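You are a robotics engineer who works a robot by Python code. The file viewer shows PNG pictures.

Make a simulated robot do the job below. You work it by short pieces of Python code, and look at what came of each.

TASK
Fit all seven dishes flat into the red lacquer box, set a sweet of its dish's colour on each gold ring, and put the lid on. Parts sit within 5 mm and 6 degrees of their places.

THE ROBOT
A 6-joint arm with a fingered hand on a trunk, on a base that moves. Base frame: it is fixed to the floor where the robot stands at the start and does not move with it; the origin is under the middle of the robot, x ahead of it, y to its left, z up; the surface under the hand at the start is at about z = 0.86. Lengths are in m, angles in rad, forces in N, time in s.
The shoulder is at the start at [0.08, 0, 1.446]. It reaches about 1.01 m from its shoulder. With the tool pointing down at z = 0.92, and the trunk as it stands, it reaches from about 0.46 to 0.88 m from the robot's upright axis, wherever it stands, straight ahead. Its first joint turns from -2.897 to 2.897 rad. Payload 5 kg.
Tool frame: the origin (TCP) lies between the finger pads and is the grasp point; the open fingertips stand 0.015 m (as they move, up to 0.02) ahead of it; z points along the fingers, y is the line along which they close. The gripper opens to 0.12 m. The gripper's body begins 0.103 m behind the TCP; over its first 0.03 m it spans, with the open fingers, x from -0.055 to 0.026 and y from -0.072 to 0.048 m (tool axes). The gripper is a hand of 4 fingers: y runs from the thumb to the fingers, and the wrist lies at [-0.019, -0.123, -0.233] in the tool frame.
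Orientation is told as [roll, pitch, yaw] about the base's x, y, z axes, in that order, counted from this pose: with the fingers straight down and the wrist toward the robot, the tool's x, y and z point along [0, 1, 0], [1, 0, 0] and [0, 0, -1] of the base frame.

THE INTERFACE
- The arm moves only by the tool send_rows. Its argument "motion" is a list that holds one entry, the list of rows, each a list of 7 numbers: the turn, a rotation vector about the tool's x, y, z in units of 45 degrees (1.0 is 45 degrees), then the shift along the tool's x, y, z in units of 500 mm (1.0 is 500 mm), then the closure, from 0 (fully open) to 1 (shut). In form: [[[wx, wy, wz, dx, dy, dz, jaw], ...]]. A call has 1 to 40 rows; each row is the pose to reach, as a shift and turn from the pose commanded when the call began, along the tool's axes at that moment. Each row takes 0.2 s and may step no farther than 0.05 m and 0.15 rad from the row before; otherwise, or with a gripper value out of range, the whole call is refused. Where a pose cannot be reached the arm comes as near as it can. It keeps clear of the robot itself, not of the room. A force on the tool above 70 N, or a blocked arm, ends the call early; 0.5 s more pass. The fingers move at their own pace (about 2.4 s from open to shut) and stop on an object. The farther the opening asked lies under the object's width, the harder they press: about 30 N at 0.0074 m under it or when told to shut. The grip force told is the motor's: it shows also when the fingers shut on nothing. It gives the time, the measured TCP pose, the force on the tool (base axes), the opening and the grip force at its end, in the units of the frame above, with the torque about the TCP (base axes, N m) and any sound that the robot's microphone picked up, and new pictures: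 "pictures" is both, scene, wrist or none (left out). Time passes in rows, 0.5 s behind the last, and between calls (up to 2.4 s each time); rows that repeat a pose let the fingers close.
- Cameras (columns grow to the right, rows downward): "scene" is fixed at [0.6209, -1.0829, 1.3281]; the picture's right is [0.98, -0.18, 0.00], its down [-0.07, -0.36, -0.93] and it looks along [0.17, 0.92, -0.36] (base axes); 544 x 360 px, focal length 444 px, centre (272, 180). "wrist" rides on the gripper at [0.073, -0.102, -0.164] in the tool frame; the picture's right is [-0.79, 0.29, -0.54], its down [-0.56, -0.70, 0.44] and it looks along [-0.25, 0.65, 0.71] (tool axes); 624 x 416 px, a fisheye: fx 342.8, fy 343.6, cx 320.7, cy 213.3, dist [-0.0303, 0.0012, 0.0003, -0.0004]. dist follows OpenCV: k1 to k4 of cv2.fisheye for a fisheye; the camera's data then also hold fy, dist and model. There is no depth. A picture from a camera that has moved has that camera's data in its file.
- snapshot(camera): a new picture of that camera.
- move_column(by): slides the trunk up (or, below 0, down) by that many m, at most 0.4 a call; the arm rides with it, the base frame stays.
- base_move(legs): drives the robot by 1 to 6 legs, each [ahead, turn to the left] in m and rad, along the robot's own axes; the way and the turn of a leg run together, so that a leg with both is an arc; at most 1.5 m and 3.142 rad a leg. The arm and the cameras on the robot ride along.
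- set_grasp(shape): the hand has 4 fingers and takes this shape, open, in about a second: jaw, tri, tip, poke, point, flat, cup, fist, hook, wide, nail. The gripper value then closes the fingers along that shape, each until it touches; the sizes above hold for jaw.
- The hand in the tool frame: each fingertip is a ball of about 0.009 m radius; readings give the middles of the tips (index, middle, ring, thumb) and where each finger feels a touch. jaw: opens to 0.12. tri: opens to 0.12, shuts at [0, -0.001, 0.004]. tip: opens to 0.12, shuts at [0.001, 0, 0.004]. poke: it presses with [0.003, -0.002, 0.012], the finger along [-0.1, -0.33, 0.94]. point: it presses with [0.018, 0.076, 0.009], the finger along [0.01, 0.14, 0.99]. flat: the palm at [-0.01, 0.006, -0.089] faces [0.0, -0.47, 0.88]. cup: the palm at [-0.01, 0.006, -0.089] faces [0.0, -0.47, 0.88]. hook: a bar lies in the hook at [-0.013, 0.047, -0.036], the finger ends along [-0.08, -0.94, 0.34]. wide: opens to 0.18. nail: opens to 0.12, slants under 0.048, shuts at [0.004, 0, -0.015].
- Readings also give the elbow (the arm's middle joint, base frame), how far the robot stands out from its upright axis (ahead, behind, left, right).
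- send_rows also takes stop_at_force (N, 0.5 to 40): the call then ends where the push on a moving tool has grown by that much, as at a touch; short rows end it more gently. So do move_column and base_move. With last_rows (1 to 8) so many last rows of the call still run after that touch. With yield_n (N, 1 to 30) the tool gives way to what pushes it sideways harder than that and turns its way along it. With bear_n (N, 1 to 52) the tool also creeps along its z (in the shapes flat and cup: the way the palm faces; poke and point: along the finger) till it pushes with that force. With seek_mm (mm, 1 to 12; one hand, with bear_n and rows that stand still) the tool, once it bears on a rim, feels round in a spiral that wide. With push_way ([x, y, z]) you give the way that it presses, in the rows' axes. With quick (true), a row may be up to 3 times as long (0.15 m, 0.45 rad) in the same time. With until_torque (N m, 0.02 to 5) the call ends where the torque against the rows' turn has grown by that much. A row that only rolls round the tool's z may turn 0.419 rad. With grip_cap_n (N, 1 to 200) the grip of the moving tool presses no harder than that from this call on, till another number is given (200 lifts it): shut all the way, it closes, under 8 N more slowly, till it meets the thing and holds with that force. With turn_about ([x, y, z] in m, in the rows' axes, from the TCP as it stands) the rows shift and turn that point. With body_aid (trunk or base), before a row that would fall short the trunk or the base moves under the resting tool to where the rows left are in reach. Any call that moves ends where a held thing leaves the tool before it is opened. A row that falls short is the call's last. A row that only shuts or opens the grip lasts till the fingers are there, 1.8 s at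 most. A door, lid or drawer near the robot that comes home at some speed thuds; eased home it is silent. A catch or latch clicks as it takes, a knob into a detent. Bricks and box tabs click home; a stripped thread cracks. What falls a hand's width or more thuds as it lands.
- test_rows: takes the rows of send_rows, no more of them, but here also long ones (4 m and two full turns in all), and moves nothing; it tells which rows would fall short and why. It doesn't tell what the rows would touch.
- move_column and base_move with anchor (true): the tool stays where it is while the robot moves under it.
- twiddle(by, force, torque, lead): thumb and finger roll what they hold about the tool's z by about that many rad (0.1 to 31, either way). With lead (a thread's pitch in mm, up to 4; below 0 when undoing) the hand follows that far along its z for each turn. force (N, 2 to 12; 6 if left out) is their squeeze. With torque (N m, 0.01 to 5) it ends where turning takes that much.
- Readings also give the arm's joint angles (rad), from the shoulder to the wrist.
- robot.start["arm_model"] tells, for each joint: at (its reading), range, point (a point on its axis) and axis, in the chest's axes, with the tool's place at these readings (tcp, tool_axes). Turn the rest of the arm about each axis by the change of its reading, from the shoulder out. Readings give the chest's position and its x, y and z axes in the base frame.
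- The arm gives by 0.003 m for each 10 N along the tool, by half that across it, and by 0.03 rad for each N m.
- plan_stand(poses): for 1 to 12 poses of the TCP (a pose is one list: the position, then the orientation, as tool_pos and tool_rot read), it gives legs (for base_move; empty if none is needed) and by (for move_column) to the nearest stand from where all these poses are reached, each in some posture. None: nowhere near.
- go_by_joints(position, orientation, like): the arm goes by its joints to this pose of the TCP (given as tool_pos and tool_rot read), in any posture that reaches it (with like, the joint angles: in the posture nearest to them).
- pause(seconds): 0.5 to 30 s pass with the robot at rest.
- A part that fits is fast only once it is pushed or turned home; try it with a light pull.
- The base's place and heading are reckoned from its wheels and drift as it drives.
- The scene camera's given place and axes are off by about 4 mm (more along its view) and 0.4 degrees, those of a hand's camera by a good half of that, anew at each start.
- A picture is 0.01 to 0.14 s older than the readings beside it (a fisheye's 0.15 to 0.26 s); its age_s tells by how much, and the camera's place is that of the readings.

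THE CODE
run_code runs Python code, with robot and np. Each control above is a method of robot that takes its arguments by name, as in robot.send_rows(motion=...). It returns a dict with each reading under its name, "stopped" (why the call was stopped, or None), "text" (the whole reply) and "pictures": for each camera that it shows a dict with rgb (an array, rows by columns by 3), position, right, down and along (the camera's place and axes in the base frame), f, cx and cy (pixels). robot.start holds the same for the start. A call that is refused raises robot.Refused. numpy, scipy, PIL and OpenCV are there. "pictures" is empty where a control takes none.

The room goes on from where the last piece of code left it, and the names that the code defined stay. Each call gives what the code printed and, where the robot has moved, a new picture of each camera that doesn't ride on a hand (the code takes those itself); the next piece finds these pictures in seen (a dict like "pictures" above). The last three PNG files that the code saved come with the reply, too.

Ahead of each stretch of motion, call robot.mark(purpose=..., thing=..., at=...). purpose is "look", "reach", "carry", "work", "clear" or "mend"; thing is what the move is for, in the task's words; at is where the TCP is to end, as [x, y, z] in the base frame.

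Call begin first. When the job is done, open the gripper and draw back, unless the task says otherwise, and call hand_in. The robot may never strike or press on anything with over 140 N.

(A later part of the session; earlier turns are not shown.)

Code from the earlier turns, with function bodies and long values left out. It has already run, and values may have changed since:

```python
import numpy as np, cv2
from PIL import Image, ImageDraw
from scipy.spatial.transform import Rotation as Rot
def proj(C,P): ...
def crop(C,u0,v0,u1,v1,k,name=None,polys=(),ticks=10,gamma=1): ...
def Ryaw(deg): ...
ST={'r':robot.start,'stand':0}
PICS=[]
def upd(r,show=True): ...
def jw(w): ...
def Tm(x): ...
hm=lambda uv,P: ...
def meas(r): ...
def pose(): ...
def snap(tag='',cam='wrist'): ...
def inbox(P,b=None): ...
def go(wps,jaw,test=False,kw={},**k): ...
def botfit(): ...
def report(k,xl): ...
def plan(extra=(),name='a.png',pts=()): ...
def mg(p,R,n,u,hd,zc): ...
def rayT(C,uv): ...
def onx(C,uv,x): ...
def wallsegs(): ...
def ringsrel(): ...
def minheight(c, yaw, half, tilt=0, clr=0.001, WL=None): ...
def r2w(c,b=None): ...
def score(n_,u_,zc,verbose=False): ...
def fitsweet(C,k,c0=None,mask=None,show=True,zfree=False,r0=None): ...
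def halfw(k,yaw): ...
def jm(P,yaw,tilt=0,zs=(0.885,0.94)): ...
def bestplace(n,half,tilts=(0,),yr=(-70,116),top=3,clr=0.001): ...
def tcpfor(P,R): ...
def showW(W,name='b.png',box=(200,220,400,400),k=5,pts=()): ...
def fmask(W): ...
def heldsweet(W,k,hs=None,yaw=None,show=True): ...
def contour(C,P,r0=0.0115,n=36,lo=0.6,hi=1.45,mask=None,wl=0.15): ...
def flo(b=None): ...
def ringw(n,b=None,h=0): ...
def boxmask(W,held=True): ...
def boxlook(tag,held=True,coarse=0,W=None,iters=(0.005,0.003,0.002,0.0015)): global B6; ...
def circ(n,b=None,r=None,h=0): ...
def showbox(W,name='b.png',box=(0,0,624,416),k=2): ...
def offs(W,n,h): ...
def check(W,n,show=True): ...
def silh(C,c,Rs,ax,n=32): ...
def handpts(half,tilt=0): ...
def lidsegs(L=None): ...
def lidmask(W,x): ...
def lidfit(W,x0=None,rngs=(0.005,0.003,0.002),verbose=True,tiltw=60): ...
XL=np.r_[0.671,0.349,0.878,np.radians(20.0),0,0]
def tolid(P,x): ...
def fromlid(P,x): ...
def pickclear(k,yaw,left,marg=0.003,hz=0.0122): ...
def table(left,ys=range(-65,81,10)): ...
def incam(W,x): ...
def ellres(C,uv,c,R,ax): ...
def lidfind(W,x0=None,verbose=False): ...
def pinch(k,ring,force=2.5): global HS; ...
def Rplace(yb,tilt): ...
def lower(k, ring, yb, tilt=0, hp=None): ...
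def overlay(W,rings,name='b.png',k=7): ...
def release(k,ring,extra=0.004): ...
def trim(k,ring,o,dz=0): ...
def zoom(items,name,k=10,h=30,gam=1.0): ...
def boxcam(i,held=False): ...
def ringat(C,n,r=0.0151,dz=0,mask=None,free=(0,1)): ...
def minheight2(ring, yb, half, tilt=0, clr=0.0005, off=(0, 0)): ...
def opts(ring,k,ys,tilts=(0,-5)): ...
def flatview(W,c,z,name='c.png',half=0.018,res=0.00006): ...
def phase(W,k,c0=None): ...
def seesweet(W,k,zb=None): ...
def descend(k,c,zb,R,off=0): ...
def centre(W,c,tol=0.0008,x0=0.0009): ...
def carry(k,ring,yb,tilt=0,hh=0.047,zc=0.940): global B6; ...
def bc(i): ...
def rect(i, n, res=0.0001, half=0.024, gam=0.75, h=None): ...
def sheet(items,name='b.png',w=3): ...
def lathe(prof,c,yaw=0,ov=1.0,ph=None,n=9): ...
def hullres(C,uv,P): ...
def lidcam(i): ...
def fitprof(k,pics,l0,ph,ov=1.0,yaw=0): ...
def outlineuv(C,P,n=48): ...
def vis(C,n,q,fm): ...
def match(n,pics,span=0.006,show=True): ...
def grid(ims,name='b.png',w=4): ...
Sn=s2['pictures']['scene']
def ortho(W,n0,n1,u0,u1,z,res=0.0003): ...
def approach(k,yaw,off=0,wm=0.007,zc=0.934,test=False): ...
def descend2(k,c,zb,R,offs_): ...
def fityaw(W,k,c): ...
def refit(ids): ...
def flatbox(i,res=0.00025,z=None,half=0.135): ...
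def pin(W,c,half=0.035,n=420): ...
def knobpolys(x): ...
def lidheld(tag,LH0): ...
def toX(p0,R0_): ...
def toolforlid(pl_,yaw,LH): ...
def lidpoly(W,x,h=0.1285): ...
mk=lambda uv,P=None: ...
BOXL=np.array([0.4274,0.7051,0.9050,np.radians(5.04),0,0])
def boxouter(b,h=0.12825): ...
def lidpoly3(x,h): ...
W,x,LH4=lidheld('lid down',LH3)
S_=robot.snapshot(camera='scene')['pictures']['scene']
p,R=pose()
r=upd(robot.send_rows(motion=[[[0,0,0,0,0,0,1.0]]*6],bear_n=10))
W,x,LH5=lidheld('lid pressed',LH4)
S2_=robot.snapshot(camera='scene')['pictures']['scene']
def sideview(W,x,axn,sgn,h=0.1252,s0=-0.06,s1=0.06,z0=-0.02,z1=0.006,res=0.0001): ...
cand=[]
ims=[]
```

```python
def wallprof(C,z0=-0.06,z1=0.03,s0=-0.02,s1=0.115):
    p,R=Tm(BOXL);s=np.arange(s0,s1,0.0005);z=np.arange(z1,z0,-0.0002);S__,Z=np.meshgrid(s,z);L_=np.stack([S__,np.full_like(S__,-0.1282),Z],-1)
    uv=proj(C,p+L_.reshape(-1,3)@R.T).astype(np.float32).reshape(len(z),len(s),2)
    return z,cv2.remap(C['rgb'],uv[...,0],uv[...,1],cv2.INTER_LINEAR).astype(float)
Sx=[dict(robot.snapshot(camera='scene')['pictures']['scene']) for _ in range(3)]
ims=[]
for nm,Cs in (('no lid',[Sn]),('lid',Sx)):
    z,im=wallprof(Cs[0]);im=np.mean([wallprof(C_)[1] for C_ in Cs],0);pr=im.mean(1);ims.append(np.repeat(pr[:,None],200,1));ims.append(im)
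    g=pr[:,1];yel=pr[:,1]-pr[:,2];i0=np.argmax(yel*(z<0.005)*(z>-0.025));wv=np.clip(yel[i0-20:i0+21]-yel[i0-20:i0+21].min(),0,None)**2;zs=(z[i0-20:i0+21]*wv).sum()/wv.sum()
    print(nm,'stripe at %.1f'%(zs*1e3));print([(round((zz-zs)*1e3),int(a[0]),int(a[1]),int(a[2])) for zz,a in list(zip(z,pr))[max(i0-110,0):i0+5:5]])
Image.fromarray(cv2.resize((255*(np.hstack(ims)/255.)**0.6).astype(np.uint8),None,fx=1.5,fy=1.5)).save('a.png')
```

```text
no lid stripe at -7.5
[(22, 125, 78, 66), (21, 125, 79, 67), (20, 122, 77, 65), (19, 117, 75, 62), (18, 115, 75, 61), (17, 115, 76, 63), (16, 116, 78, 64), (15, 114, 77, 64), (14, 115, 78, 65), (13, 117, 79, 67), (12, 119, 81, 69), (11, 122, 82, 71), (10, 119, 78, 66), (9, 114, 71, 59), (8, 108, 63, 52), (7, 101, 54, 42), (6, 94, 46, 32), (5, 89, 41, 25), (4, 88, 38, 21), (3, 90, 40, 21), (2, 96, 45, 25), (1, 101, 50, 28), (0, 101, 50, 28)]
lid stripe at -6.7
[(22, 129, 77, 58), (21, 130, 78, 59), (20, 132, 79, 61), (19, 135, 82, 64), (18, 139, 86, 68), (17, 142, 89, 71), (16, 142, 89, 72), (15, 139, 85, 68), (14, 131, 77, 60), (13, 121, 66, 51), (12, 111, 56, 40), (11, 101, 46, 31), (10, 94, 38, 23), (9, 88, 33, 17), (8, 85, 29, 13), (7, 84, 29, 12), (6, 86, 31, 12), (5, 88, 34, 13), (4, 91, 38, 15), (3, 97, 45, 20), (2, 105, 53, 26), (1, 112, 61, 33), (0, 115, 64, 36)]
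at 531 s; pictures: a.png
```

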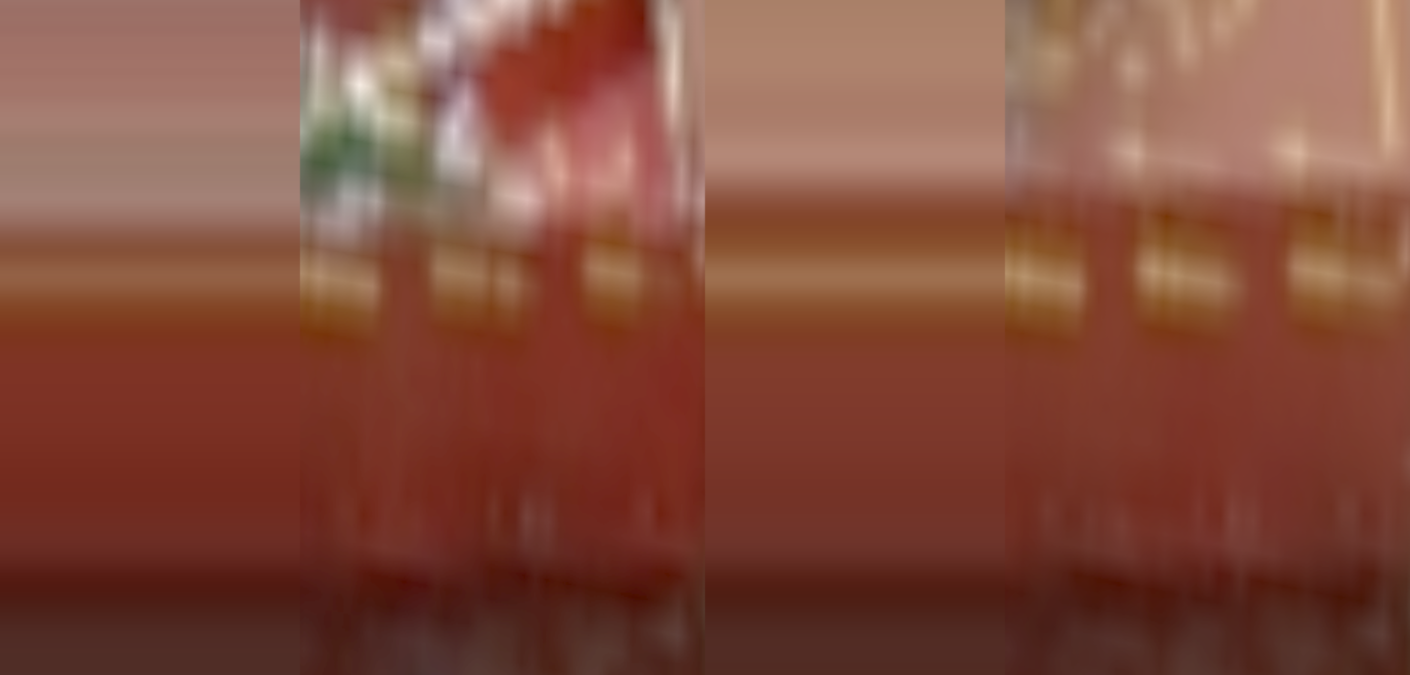

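```python
p,R=pose();home=np.array([0.235,0.655,1.01])
robot.mark(purpose='clear',thing='lid',at=[float(v) for v in home])
jo=jw(0.05);up=R.T@np.array([0,0,0.002])
rows=[[0,0,0,*(up/0.5*0.5),jw(0.036)],[0,0,0,*(up/0.5),jo],[0,0,0,*(up/0.5),jo]]
r=upd(robot.send_rows(motion=[[[float(v) for v in q] for q in rows]]));ST['jaw']=jo;ST['cmd']=meas(r);print(r['fingertips'])
W=snap('lid released');x,o=lidfind(W,x);x,o=lidfit(W,x,rngs=(0.003,0.002),verbose=False,tiltw=4)
print('lid in box',len(o),np.round(inbox(x[:3],BOXL)*1e3,1),np.round(np.degrees(Rot.from_matrix(Tm(BOXL)[1].T@Tm(x)[1]).as_rotvec()),2))
tips=np.array(r['fingertips'])
if tips[0][1]-tips[3][1]>0.054 and r['grip_force']<2:
    p,R=pose()
    r=go([(p+[0,0,0.055],R),(home,Ryaw(10))],jw(0.09),v=0.035,blend=0.025,acc=4,jaw0=jo,jspan=(0.2,0.9),hold=1)
    W=snap('check final');crop(W,0,0,624,416,2,'a.png',ticks=50,gamma=0.7,polys=[])
    S_=robot.snapshot(camera='scene')['pictures']['scene'];Image.fromarray(cv2.resize(S_['rgb'][85:155,90:195],None,fx=12,fy=12,interpolation=cv2.INTER_CUBIC)).save('b.png')
```

```text
t 532.4 stop None pos [0.4302, 0.7047, 0.9285] rpy [ 1.2 -0.7  5.1] F [1.8, 1.7, 4.0] T [0.01, 0.18, 0.0] w 0.0561 gf 0.1
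  | touch: [-, -, -, [0.0047, -0.0443, 0.0154]]
  | joints allow a turn about the tool's z of: [1.571, -2.269]
[[0.0006, 0.0347, 0.0051], [-0.0103, -0.004, -0.0566], [-0.0329, -0.0087, -0.0658], [0.0007, -0.0397, 0.0035]]
pic 203 lid released
lid in box 85 [-0.7  0.8  8.6] [-0.03  0.16  0.04]
t 535.4 stop None pos [0.2344, 0.6523, 1.0055] rpy [-0.1 -0.1 10. ] F [0.7, 0.0, -0.3] T [0.01, 0.0, -0.05] w 0.0899 gf 0.1
  | joints allow a turn about the tool's z of: [0.0, -1.396]
pic 204 check final
at 535 s; pictures: scene, a.png, b.png
```

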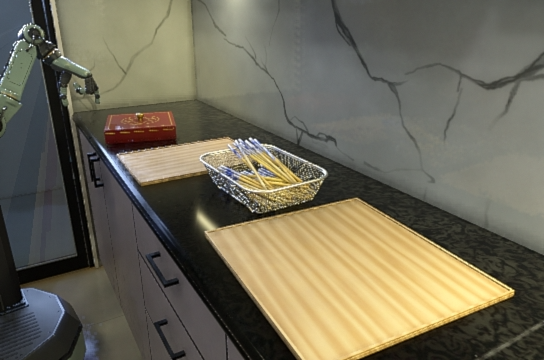

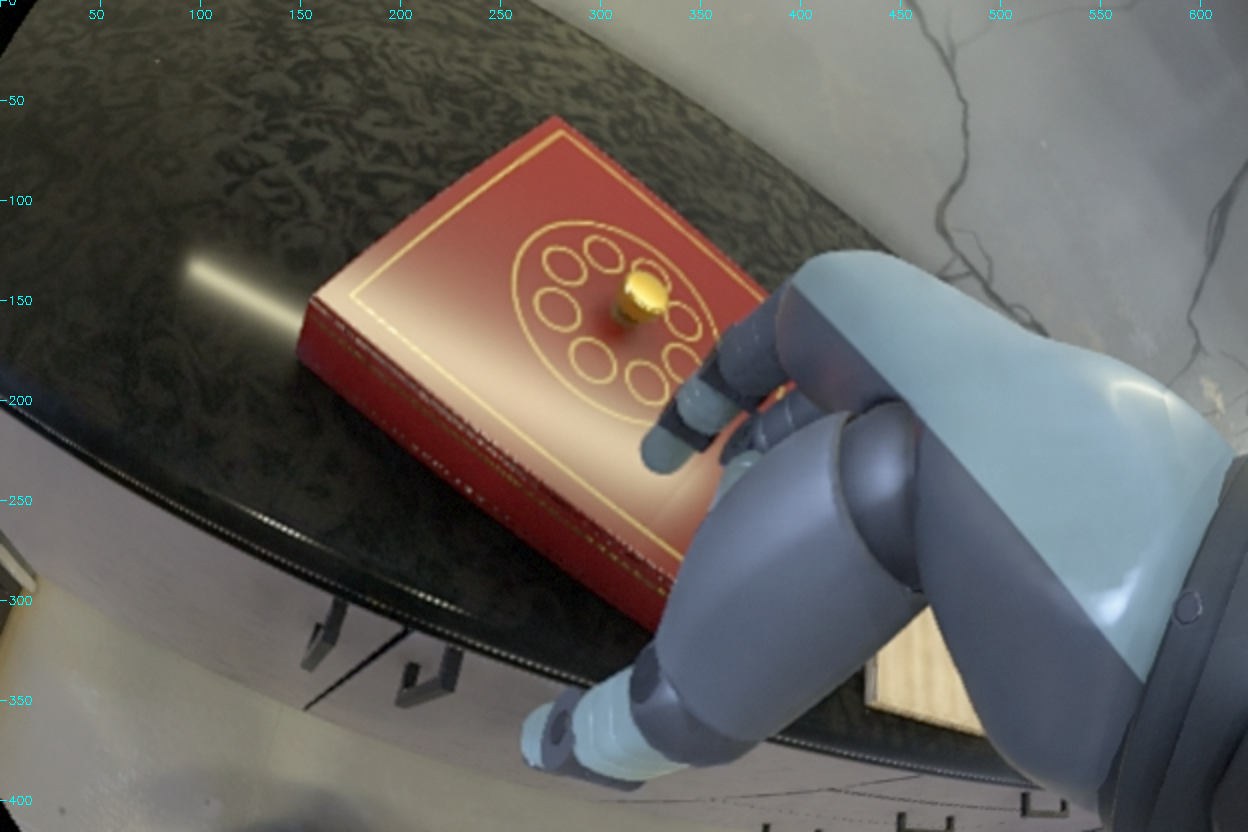

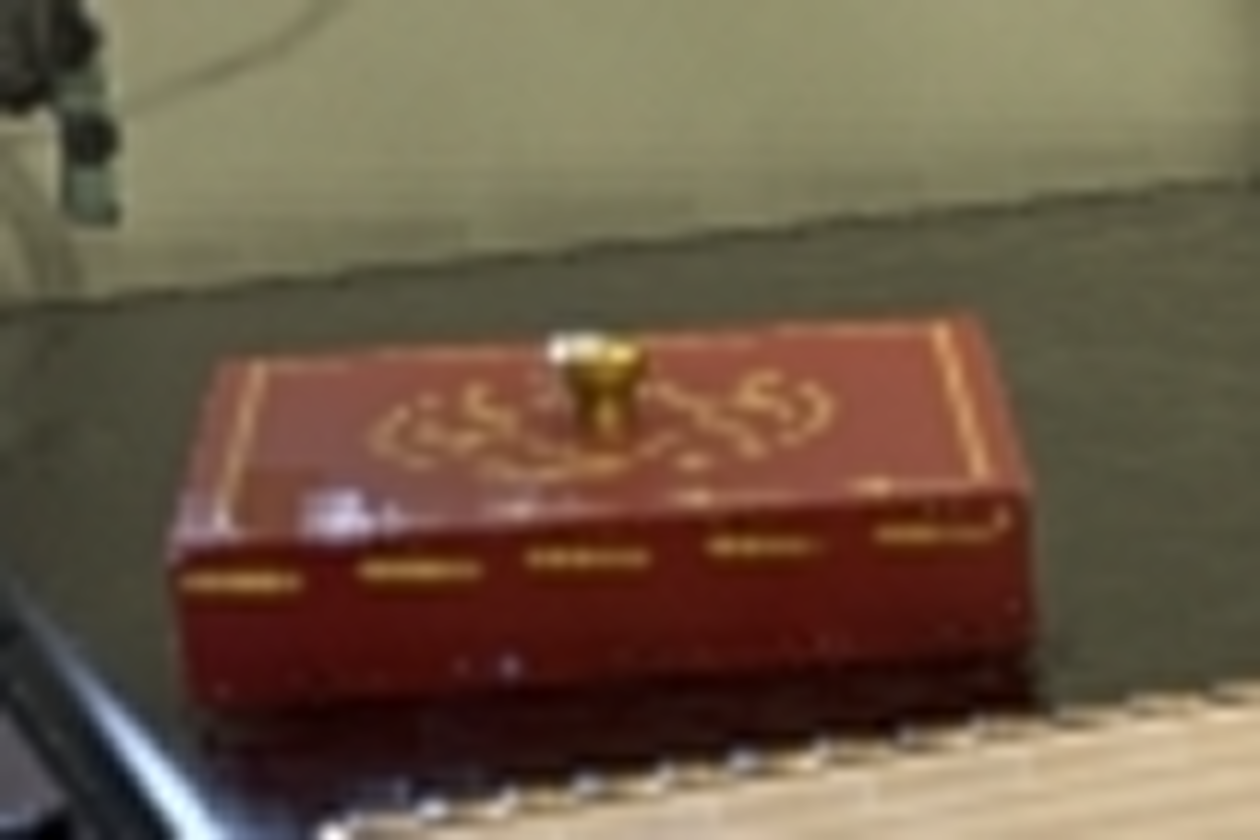

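```python
x,o=lidfind(W,x);x,o=lidfit(W,x,rngs=(0.003,0.002),verbose=False,tiltw=4);print(len(o),np.round(x[:3],4),np.round(np.degrees(x[3:]),2))
Image.fromarray(sideview(W,x,0,-1,s0=-0.13,s1=0.14,z0=-0.06,z1=0.01,res=0.0002)).save('a.png')
Image.fromarray(np.vstack([cv2.resize(s_['rgb'],None,fx=2,fy=2,interpolation=cv2.INTER_CUBIC) for s_ in (robot.start['pictures']['scene'],S_)])).save('b.png')
```

```text
120 [0.424  0.7039 0.9143] [ 5.12 -0.01  0.24]
at 535 s; pictures: a.png, b.png
```

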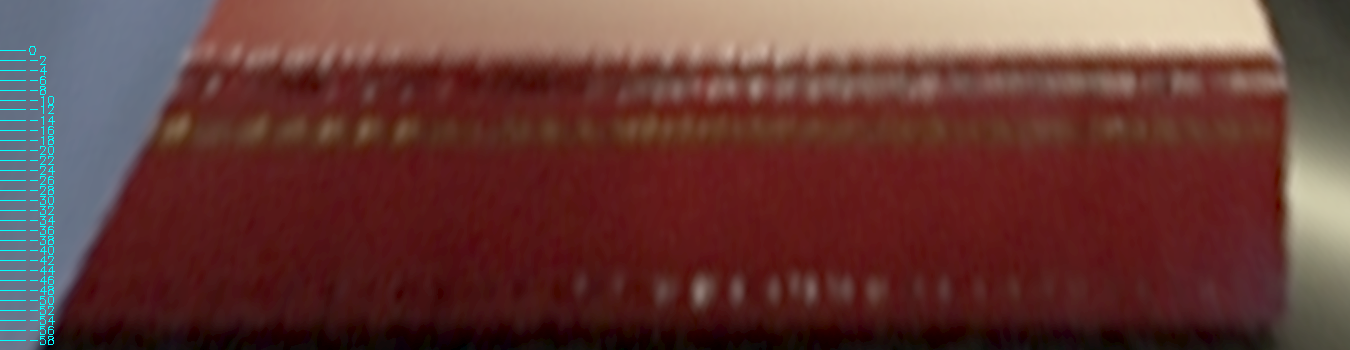

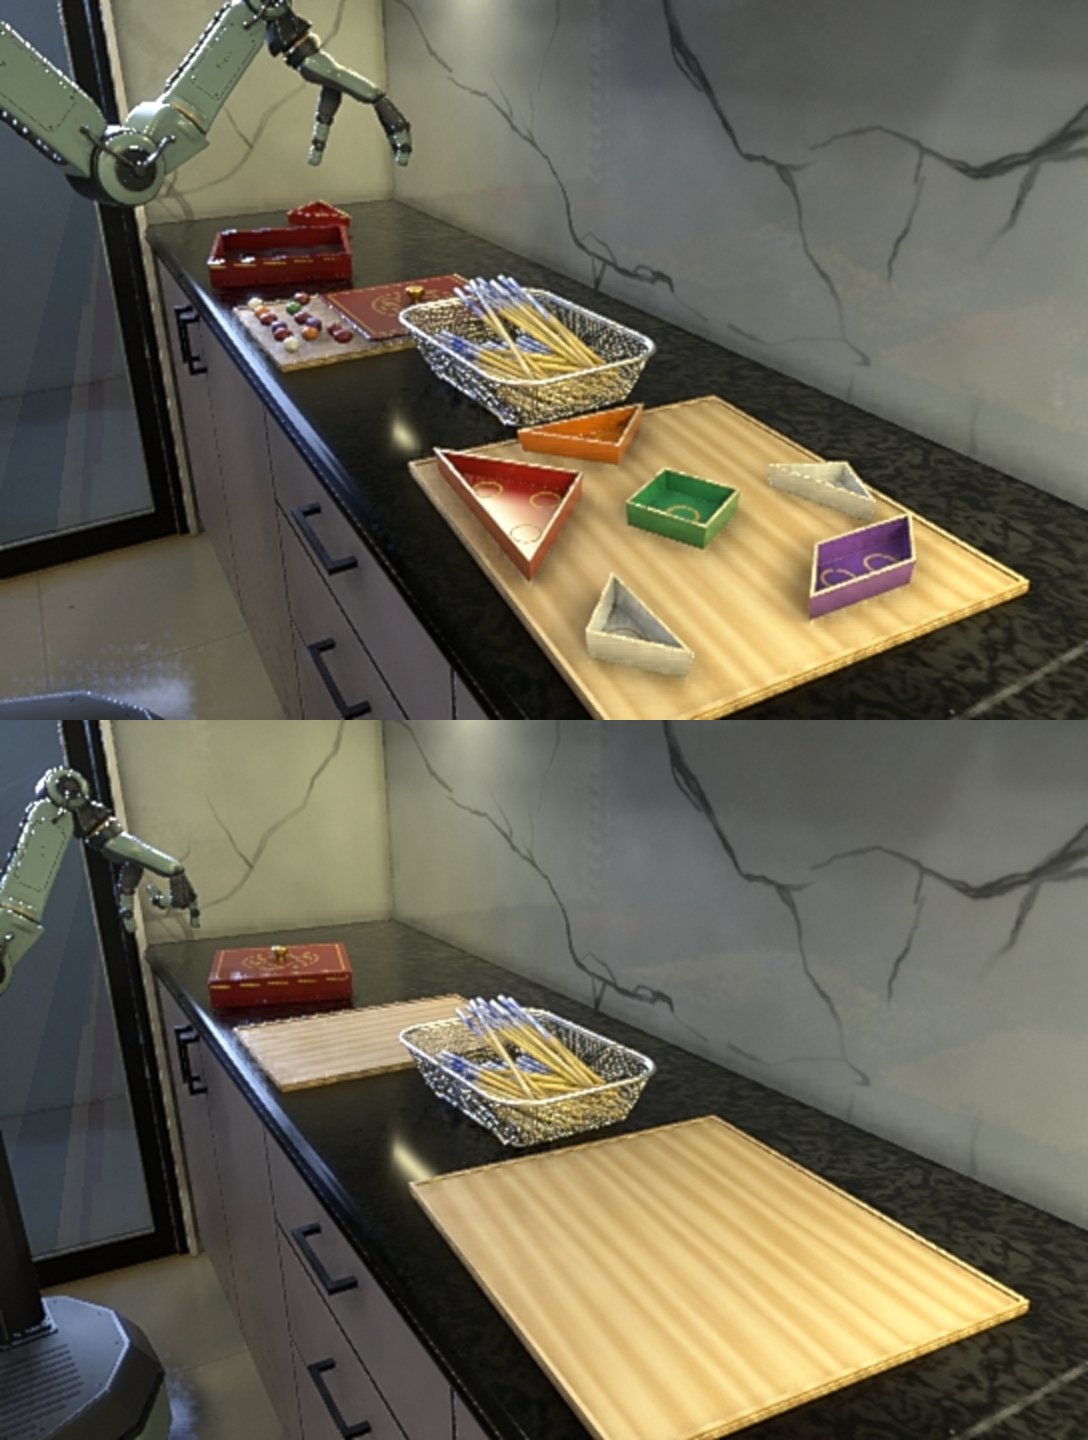

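Request:
hand_in()

```text
Handed in.
```

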